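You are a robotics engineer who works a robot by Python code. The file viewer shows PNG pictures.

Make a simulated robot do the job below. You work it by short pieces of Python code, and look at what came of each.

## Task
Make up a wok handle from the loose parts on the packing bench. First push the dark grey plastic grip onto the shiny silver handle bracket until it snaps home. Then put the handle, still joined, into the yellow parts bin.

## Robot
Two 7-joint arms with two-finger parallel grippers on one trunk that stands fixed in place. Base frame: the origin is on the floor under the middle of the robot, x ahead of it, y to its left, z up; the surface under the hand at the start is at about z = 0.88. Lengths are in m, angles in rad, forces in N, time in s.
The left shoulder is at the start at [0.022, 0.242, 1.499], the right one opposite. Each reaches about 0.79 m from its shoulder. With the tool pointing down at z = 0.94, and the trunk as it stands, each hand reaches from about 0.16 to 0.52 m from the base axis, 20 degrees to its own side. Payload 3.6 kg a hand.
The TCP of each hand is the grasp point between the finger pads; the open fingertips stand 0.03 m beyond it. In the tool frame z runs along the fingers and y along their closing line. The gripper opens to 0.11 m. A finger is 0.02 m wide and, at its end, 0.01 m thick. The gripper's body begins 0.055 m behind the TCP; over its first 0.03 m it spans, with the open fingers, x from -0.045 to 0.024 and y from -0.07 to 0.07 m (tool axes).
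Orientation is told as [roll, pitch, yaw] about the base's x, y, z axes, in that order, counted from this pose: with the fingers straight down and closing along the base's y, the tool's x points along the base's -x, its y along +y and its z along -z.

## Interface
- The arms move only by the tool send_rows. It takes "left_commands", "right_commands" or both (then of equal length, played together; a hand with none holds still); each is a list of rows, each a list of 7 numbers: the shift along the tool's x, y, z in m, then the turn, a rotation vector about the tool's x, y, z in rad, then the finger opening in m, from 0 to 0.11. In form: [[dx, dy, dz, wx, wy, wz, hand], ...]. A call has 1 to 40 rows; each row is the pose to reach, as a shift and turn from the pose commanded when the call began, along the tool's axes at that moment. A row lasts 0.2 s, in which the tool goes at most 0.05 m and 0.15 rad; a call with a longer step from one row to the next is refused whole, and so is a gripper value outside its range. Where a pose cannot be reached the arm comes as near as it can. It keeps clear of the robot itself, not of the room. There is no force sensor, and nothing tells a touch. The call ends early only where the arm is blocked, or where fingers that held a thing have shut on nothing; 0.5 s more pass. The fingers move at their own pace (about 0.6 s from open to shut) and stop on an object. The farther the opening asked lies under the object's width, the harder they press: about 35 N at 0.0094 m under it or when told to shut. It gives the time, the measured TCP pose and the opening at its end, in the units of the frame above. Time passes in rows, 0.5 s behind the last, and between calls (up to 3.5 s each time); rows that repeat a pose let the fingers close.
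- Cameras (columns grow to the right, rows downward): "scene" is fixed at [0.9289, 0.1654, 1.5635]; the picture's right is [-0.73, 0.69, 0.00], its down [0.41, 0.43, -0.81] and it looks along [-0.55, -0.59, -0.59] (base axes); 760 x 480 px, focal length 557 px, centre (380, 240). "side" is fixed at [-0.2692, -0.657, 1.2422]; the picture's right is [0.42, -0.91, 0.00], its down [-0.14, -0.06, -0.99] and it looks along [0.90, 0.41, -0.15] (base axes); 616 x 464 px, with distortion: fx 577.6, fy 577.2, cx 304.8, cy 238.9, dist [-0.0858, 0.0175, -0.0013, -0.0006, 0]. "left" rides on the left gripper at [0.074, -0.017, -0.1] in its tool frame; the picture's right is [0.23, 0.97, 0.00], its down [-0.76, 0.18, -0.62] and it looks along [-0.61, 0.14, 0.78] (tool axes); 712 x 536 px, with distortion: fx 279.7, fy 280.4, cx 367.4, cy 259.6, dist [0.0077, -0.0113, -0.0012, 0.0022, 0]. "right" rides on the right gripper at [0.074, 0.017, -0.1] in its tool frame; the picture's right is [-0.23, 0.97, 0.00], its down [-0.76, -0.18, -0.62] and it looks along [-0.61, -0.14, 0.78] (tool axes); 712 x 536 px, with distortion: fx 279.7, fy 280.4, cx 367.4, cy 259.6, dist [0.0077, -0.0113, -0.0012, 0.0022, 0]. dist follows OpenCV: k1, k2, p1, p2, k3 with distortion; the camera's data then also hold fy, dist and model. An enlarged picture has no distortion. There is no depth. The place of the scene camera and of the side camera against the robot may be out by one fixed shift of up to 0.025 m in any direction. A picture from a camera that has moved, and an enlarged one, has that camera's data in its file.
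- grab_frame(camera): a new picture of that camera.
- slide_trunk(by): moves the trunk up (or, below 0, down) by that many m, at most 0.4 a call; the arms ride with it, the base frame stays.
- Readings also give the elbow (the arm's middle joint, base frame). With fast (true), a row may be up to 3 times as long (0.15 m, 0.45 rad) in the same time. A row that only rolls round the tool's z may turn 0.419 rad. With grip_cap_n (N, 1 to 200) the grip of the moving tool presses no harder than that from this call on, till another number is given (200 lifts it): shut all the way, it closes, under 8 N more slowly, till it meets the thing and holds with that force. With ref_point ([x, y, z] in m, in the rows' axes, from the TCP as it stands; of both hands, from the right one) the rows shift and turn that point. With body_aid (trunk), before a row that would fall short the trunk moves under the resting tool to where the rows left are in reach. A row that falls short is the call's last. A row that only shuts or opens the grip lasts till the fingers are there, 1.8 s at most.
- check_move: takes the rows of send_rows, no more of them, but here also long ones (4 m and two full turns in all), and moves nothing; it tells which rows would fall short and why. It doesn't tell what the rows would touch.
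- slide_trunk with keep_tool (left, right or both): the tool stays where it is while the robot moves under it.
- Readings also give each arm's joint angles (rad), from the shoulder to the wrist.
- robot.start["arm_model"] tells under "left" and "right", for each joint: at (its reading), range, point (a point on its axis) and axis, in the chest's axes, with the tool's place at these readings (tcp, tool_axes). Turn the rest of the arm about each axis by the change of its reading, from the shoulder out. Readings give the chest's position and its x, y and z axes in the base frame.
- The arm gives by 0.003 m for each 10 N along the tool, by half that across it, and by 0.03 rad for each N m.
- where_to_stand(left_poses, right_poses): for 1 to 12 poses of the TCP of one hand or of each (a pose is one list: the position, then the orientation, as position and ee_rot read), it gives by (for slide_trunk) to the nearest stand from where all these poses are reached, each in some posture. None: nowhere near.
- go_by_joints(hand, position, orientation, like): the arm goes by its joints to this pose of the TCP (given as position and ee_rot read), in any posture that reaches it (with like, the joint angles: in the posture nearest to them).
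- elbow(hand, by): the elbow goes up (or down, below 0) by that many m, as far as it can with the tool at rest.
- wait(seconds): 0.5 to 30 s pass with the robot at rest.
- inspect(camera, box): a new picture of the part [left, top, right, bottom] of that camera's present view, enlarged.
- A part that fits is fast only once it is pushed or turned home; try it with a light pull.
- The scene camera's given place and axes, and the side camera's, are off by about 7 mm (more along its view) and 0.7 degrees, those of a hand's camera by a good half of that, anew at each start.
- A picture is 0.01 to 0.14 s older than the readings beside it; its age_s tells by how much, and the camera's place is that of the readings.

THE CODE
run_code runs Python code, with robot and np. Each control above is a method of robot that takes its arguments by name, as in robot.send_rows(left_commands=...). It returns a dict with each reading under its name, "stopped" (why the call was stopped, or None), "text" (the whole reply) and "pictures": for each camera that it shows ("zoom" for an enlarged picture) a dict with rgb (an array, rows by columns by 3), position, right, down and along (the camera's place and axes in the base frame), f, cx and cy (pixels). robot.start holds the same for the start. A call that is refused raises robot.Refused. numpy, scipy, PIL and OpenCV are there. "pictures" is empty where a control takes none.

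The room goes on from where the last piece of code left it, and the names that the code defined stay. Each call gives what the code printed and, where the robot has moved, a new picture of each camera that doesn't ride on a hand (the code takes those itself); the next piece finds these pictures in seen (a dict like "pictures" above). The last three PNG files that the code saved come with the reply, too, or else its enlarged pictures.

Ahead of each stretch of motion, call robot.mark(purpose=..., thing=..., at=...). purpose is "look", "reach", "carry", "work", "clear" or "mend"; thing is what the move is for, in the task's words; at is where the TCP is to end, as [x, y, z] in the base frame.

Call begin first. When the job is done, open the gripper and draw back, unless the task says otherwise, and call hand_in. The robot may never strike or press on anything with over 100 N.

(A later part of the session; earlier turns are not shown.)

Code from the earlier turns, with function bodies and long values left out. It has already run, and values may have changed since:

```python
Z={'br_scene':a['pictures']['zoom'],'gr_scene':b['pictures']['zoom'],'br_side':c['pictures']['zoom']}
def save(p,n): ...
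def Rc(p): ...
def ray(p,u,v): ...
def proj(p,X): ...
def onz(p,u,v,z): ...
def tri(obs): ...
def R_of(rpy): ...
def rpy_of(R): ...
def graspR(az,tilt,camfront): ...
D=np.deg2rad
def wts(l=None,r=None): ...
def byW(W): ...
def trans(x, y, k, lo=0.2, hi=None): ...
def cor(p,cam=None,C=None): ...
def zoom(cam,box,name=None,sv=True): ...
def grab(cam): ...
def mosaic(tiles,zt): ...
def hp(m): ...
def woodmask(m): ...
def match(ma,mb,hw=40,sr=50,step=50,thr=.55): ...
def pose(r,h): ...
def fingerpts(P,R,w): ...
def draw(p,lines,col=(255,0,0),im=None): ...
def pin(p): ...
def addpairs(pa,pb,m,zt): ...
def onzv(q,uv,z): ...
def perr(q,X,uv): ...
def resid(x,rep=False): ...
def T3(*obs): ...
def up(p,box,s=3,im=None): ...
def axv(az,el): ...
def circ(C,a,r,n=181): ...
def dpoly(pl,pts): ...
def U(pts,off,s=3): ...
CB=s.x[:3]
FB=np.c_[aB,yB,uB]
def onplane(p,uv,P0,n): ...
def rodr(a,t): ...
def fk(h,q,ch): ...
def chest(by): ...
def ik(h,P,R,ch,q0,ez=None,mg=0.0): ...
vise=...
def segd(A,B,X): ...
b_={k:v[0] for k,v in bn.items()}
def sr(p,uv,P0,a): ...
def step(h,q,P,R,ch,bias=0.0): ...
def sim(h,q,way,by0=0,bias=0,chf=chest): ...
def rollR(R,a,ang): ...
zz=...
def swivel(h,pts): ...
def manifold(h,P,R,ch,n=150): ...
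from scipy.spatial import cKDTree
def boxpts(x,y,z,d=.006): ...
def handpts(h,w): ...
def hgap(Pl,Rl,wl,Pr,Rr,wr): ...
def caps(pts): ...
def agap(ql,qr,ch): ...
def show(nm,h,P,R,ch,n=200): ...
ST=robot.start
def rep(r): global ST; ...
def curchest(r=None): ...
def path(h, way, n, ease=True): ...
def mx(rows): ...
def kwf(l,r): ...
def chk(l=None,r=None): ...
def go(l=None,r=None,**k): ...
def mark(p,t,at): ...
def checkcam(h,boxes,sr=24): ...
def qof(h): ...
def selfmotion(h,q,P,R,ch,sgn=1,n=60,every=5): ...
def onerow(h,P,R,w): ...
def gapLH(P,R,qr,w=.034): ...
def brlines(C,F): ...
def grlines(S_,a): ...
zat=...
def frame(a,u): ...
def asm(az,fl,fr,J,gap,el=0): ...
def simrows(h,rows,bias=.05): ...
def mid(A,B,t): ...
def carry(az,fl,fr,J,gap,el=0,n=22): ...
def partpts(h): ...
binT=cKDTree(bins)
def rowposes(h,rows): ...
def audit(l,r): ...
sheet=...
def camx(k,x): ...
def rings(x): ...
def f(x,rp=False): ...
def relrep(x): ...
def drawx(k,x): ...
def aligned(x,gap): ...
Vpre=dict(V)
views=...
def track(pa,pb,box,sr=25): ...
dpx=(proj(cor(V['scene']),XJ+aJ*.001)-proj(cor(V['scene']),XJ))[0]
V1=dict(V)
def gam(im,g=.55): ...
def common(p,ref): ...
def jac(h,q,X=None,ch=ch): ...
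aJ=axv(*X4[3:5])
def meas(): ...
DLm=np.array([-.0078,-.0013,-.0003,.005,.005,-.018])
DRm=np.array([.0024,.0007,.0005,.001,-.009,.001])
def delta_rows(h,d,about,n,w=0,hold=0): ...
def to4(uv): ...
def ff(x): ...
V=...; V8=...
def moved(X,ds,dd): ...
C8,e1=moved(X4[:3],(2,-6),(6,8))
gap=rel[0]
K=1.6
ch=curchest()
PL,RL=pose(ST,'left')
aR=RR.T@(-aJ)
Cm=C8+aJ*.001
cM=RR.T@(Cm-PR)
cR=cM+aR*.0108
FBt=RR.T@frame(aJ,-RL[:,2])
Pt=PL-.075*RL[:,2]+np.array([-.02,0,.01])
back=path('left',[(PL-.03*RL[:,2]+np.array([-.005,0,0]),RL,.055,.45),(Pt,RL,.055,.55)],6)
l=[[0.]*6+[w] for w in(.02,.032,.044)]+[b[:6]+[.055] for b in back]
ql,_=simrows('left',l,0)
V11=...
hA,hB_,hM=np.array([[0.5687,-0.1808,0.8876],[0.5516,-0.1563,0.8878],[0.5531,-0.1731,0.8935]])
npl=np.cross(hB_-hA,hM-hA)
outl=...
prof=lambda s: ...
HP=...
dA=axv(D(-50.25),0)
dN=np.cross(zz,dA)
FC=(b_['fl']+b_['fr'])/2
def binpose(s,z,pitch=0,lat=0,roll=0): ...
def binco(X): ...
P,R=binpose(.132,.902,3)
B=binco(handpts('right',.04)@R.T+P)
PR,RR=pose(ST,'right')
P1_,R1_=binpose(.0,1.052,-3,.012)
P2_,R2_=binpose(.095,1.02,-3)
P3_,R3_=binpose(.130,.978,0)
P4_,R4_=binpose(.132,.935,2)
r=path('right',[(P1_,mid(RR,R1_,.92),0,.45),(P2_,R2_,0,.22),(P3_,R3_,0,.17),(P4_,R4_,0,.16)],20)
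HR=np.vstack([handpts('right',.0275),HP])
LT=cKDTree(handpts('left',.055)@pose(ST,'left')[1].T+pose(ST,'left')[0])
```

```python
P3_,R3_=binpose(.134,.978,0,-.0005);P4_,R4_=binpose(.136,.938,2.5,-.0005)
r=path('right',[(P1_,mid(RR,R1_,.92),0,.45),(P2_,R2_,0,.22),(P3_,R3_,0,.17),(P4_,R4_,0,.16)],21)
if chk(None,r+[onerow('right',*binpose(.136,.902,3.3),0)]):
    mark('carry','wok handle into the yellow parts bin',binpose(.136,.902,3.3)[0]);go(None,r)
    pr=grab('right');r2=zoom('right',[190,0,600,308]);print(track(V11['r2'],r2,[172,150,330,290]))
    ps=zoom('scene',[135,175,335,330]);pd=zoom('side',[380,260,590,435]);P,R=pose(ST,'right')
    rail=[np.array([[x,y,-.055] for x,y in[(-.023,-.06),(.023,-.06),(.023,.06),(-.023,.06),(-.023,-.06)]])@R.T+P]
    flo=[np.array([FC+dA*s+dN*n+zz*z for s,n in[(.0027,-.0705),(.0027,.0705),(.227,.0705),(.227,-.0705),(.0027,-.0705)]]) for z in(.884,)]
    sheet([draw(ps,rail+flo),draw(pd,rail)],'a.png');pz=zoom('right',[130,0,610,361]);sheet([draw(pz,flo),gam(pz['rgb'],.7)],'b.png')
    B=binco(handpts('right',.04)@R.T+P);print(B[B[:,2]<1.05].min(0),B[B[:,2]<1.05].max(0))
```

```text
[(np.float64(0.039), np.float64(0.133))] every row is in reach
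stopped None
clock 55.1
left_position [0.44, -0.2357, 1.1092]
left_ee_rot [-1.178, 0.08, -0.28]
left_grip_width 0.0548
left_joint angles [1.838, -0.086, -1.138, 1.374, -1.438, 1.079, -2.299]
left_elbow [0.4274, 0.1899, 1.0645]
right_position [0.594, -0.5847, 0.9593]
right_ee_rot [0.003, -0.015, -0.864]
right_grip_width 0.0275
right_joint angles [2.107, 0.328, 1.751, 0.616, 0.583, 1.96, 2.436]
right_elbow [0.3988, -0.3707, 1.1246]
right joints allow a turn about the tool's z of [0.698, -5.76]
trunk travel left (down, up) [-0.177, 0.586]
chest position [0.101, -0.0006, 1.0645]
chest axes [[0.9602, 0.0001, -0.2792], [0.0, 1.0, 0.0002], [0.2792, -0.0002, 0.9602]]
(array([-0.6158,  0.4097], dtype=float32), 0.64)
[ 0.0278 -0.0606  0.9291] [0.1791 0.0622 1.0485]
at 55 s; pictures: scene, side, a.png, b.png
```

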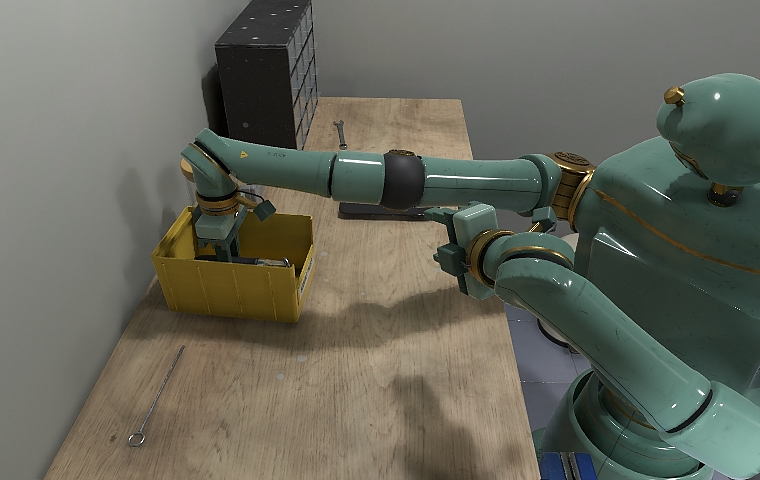

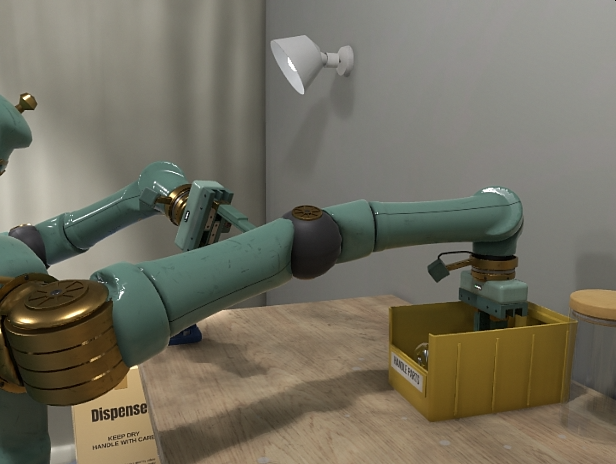

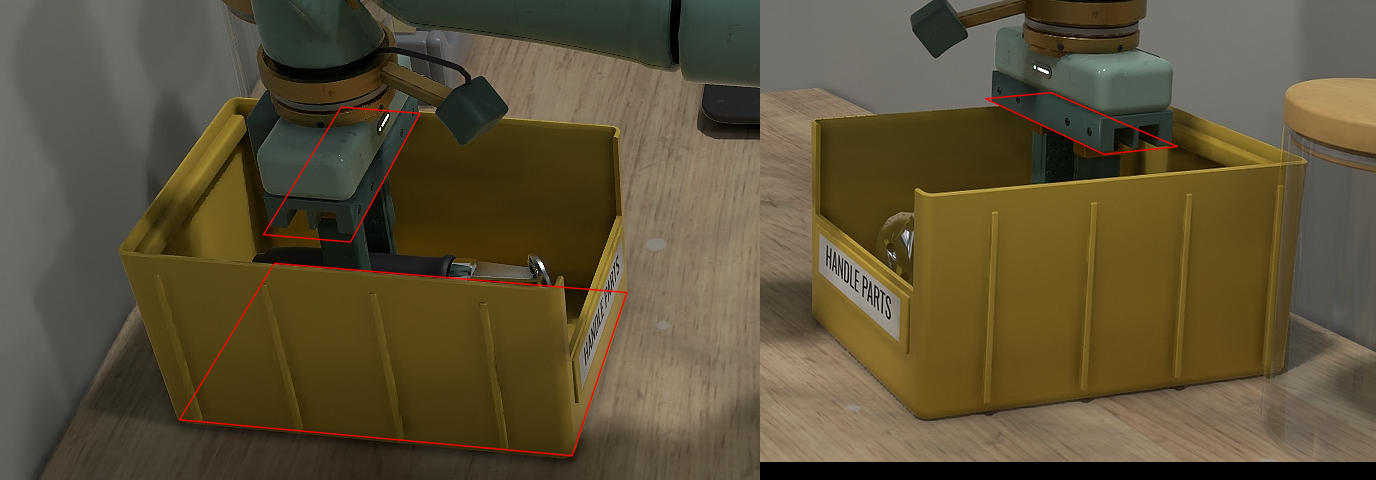

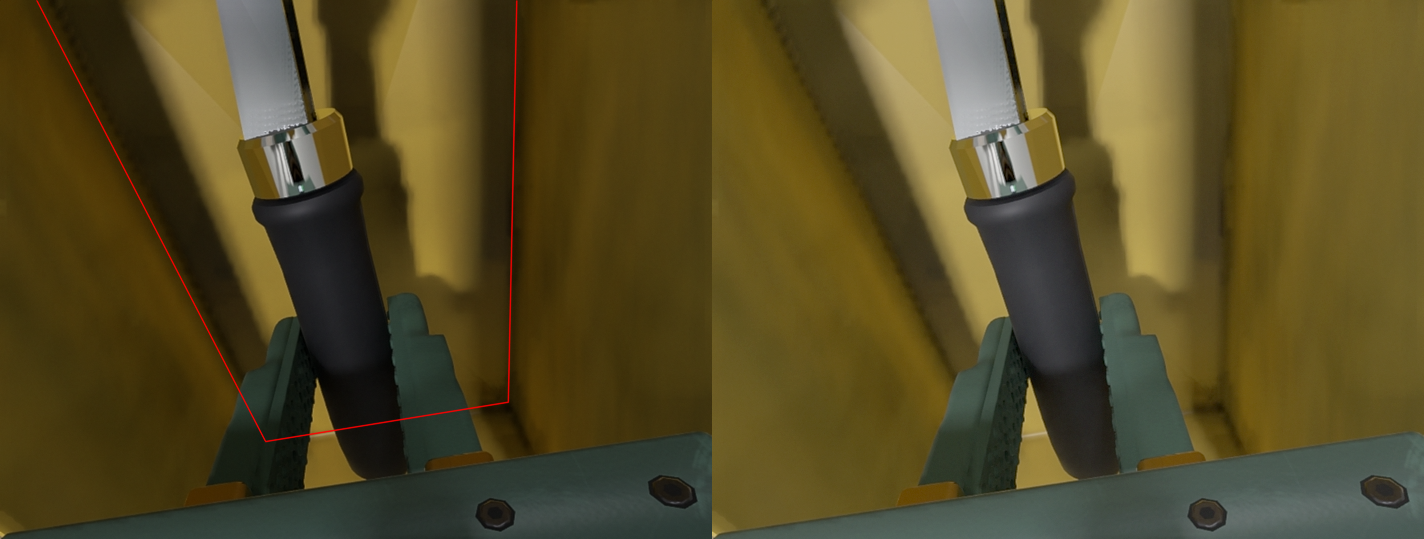

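```python
P5_,R5_=binpose(.136,.9025,3.3,-.0008);B=binco(HP@R5_.T+P5_);print(B[:-39,2].min(),B[-39:-24,2].min())
r=path('right',[(P5_,R5_,0,1)],7)
if chk(None,r):
    go(None,r);print(pose(ST,'right')[0]-P5_)
    r3=zoom('right',[190,0,600,308]);print(track(r2,r3,[172,150,330,290]))
    pz=zoom('right',[130,0,610,361]);sheet([draw(pz,flo),gam(r3['rgb'],.7)],'b.png')
    ps2=zoom('scene',[135,175,335,330]);print('bin',track(ps,ps2,[480,300,640,470]))
```

```text
0.8851328873865117 0.8850532227933963
[(np.float64(0.0082), np.float64(0.004))] every row is in reach
stopped None
clock 57.1
left_position [0.44, -0.2359, 1.1091]
left_ee_rot [-1.18, 0.081, -0.28]
left_grip_width 0.0548
left_joint angles [1.838, -0.086, -1.138, 1.374, -1.438, 1.079, -2.299]
left_elbow [0.4274, 0.1899, 1.0645]
right_position [0.5946, -0.5877, 0.9218]
right_ee_rot [0.0, 0.003, -0.866]
right_grip_width 0.0275
right_joint angles [2.04, 0.335, 1.77, 0.623, 0.646, 1.906, 2.454]
right_elbow [0.4017, -0.3721, 1.1047]
right joints allow a turn about the tool's z of [0.524, -5.76]
trunk travel left (down, up) [-0.177, 0.586]
chest position [0.1011, -0.0008, 1.0645]
chest axes [[0.9602, 0.0001, -0.2793], [0.0, 1.0, 0.0004], [0.2793, -0.0004, 0.9602]]
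[ 0.0003 -0.0013 -0.0013]
(array([0.0377, 0.008 ], dtype=float32), 0.92)
bin (array([ 0.0079, -0.0386], dtype=float32), 0.99)
at 57 s; pictures: scene, side, b.png
```

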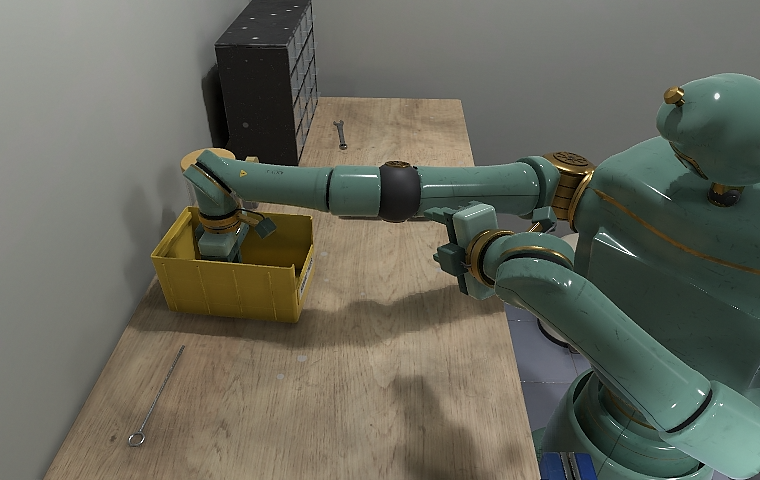

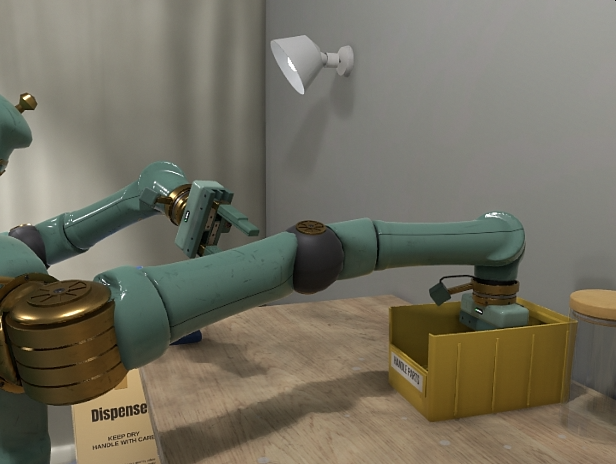

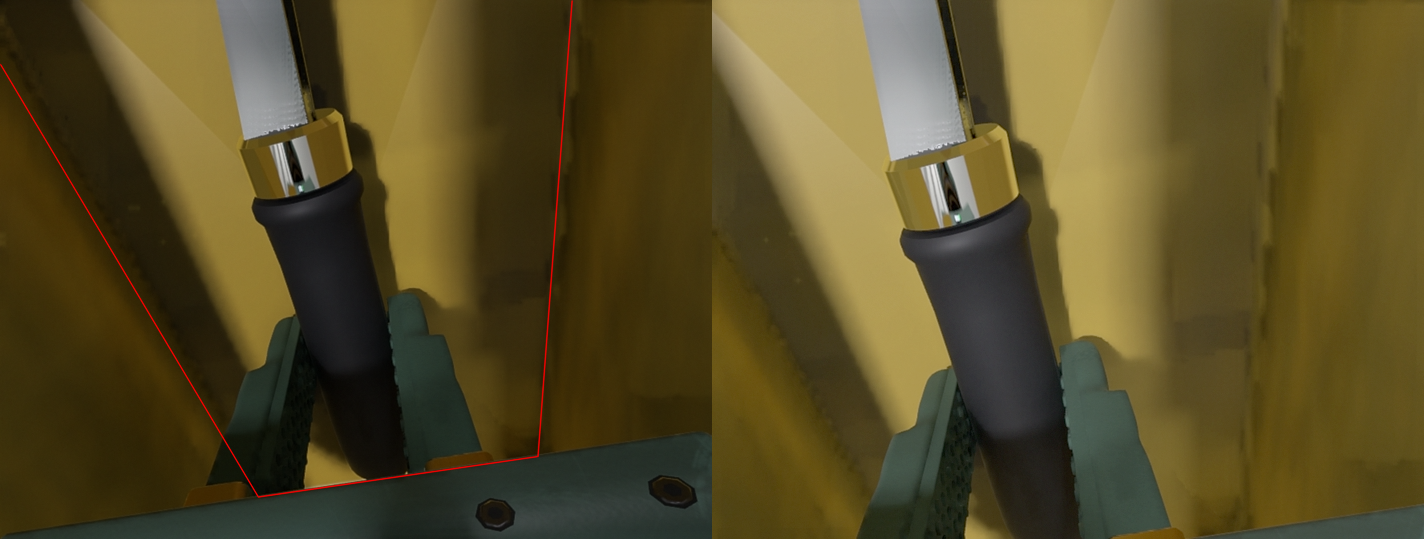

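```python
P,R=pose(ST,'right');Pe,Re=binpose(.045,1.065,-3)
up_=path('right',[(P+.055*zz-.004*dA,R,.055,.4),(Pe,Re,.055,.6)],11)
r=[[0.]*6+[w] for w in(.027,.031,.036,.044,.055)]+[b[:6]+[.055] for b in up_]
print(np.round([binT.query(handpts('right',.055)@R.T+P)[0].min() for P,R in rowposes('right',r)],3))
if chk(None,r):
    mark('clear','wok handle in the yellow parts bin',Pe);go(None,r)
    pz=zat('right',FC+dA*.11+zz*.9,130);pj=zat('right',FC+dA*.08+zz*.9,60);sheet([pz['rgb'],pj['rgb']],'b.png')
    ps3=zoom('scene',[135,195,335,330]);print('bin',track(Z['bin_scene'],ps3,[480,230,680,470]));save(ps3,'a.png')
```

```text
[0.012 0.012 0.012 0.012 0.012 0.012 0.012 0.012 0.016 0.03  0.03  0.036 0.038 0.047 0.055 0.061]
[(np.float64(0.0306), np.float64(0.026))] every row is in reach
stopped None
clock 61.3
left_position [0.44, -0.2358, 1.109]
left_ee_rot [-1.18, 0.081, -0.28]
left_grip_width 0.0548
left_joint angles [1.84, -0.086, -1.138, 1.374, -1.438, 1.079, -2.299]
left_elbow [0.4274, 0.1899, 1.0645]
right_position [0.5357, -0.5141, 1.0857]
right_ee_rot [0.001, -0.103, -0.863]
right_grip_width 0.0556
right_joint angles [2.417, -0.07, 1.677, 1.225, 0.412, 1.958, 2.208]
right_elbow [0.384, -0.2505, 1.2215]
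right joints allow a turn about the tool's z of [0.175, -5.934]
trunk travel left (down, up) [-0.177, 0.586]
chest position [0.1012, -0.0008, 1.0641]
chest axes [[0.9601, 0.0001, -0.2798], [0.0, 1.0, 0.0004], [0.2798, -0.0003, 0.9601]]
bin (array([-0.0002,  0.0486], dtype=float32), 0.74)
at 61 s; pictures: scene, side, b.png, a.png
```

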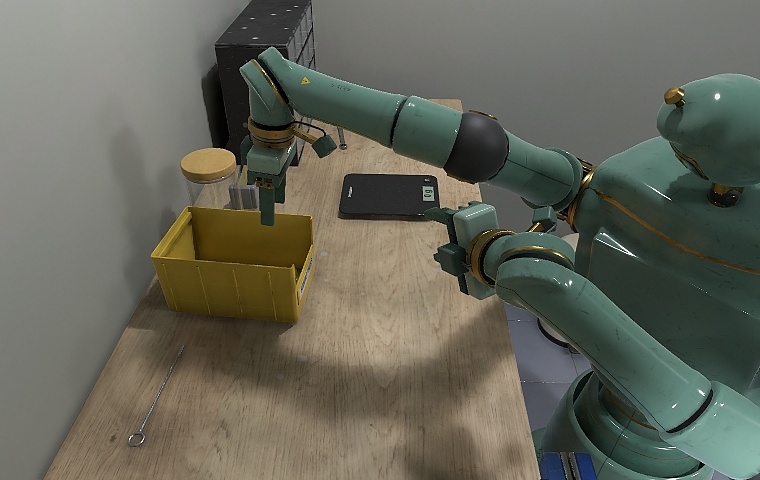

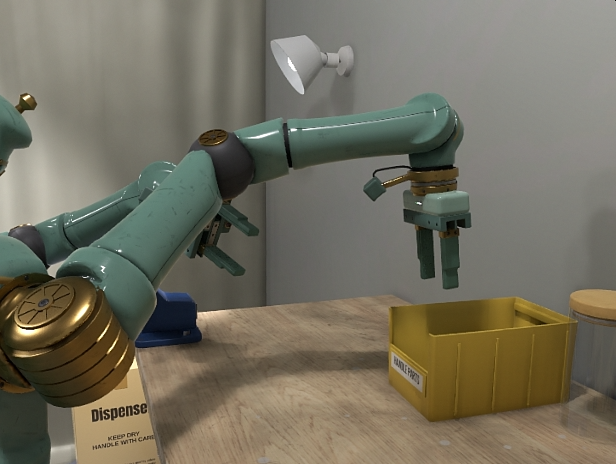

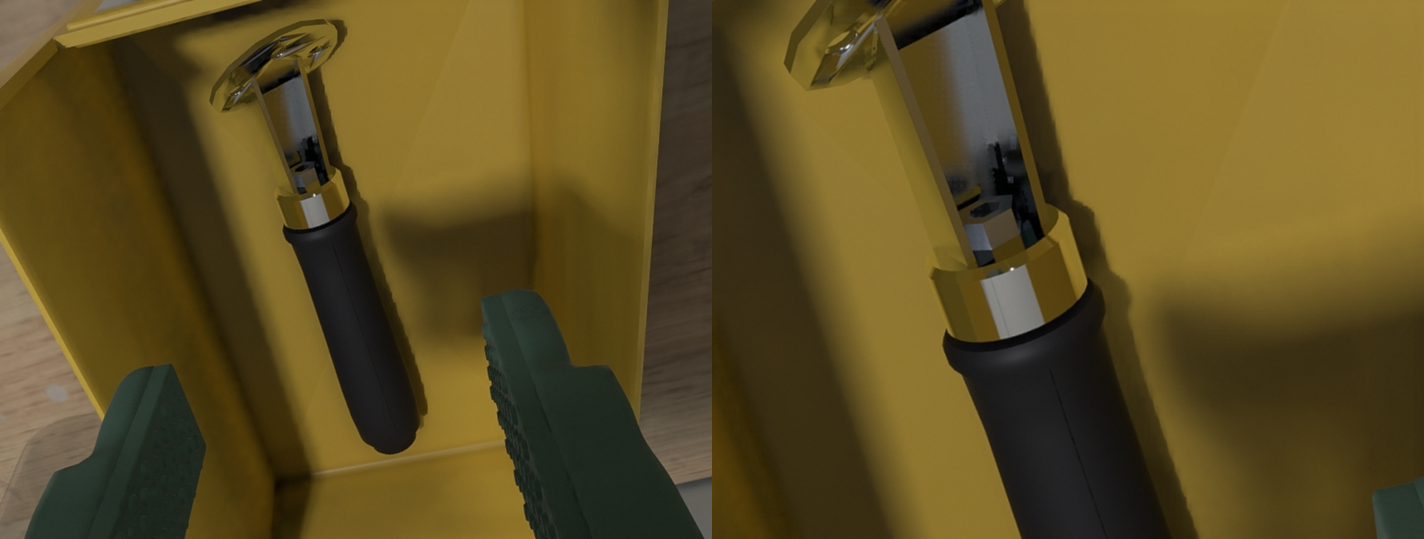

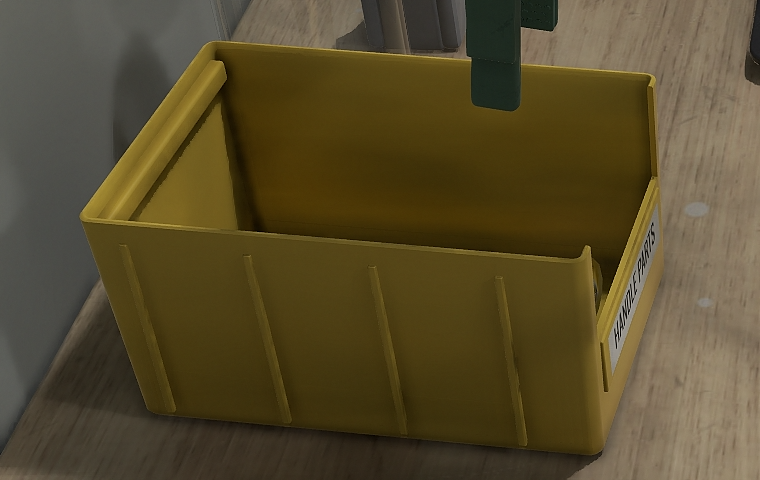

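```python
pz2=zat('right',FC+dA*.11+zz*.9,130);pj2=zat('right',FC+dA*.08+zz*.9,60);print(track(pj,pj2,[200,180,420,400]));sheet([gam(pz2['rgb'],.7),gam(pj2['rgb'],.7)],'b.png')
```

```text
(array([-0.0003, -0.0004], dtype=float32), 1.0)
at 61 s; pictures: b.png
```

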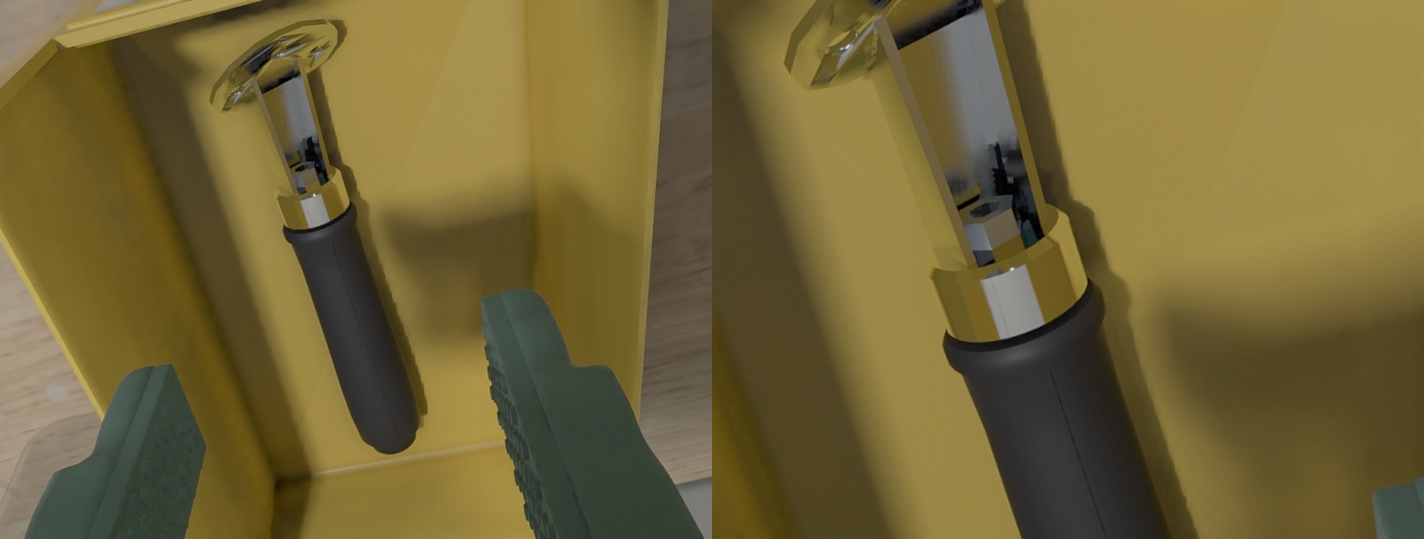

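Request:
hand_in()

```text
Handed in.
```

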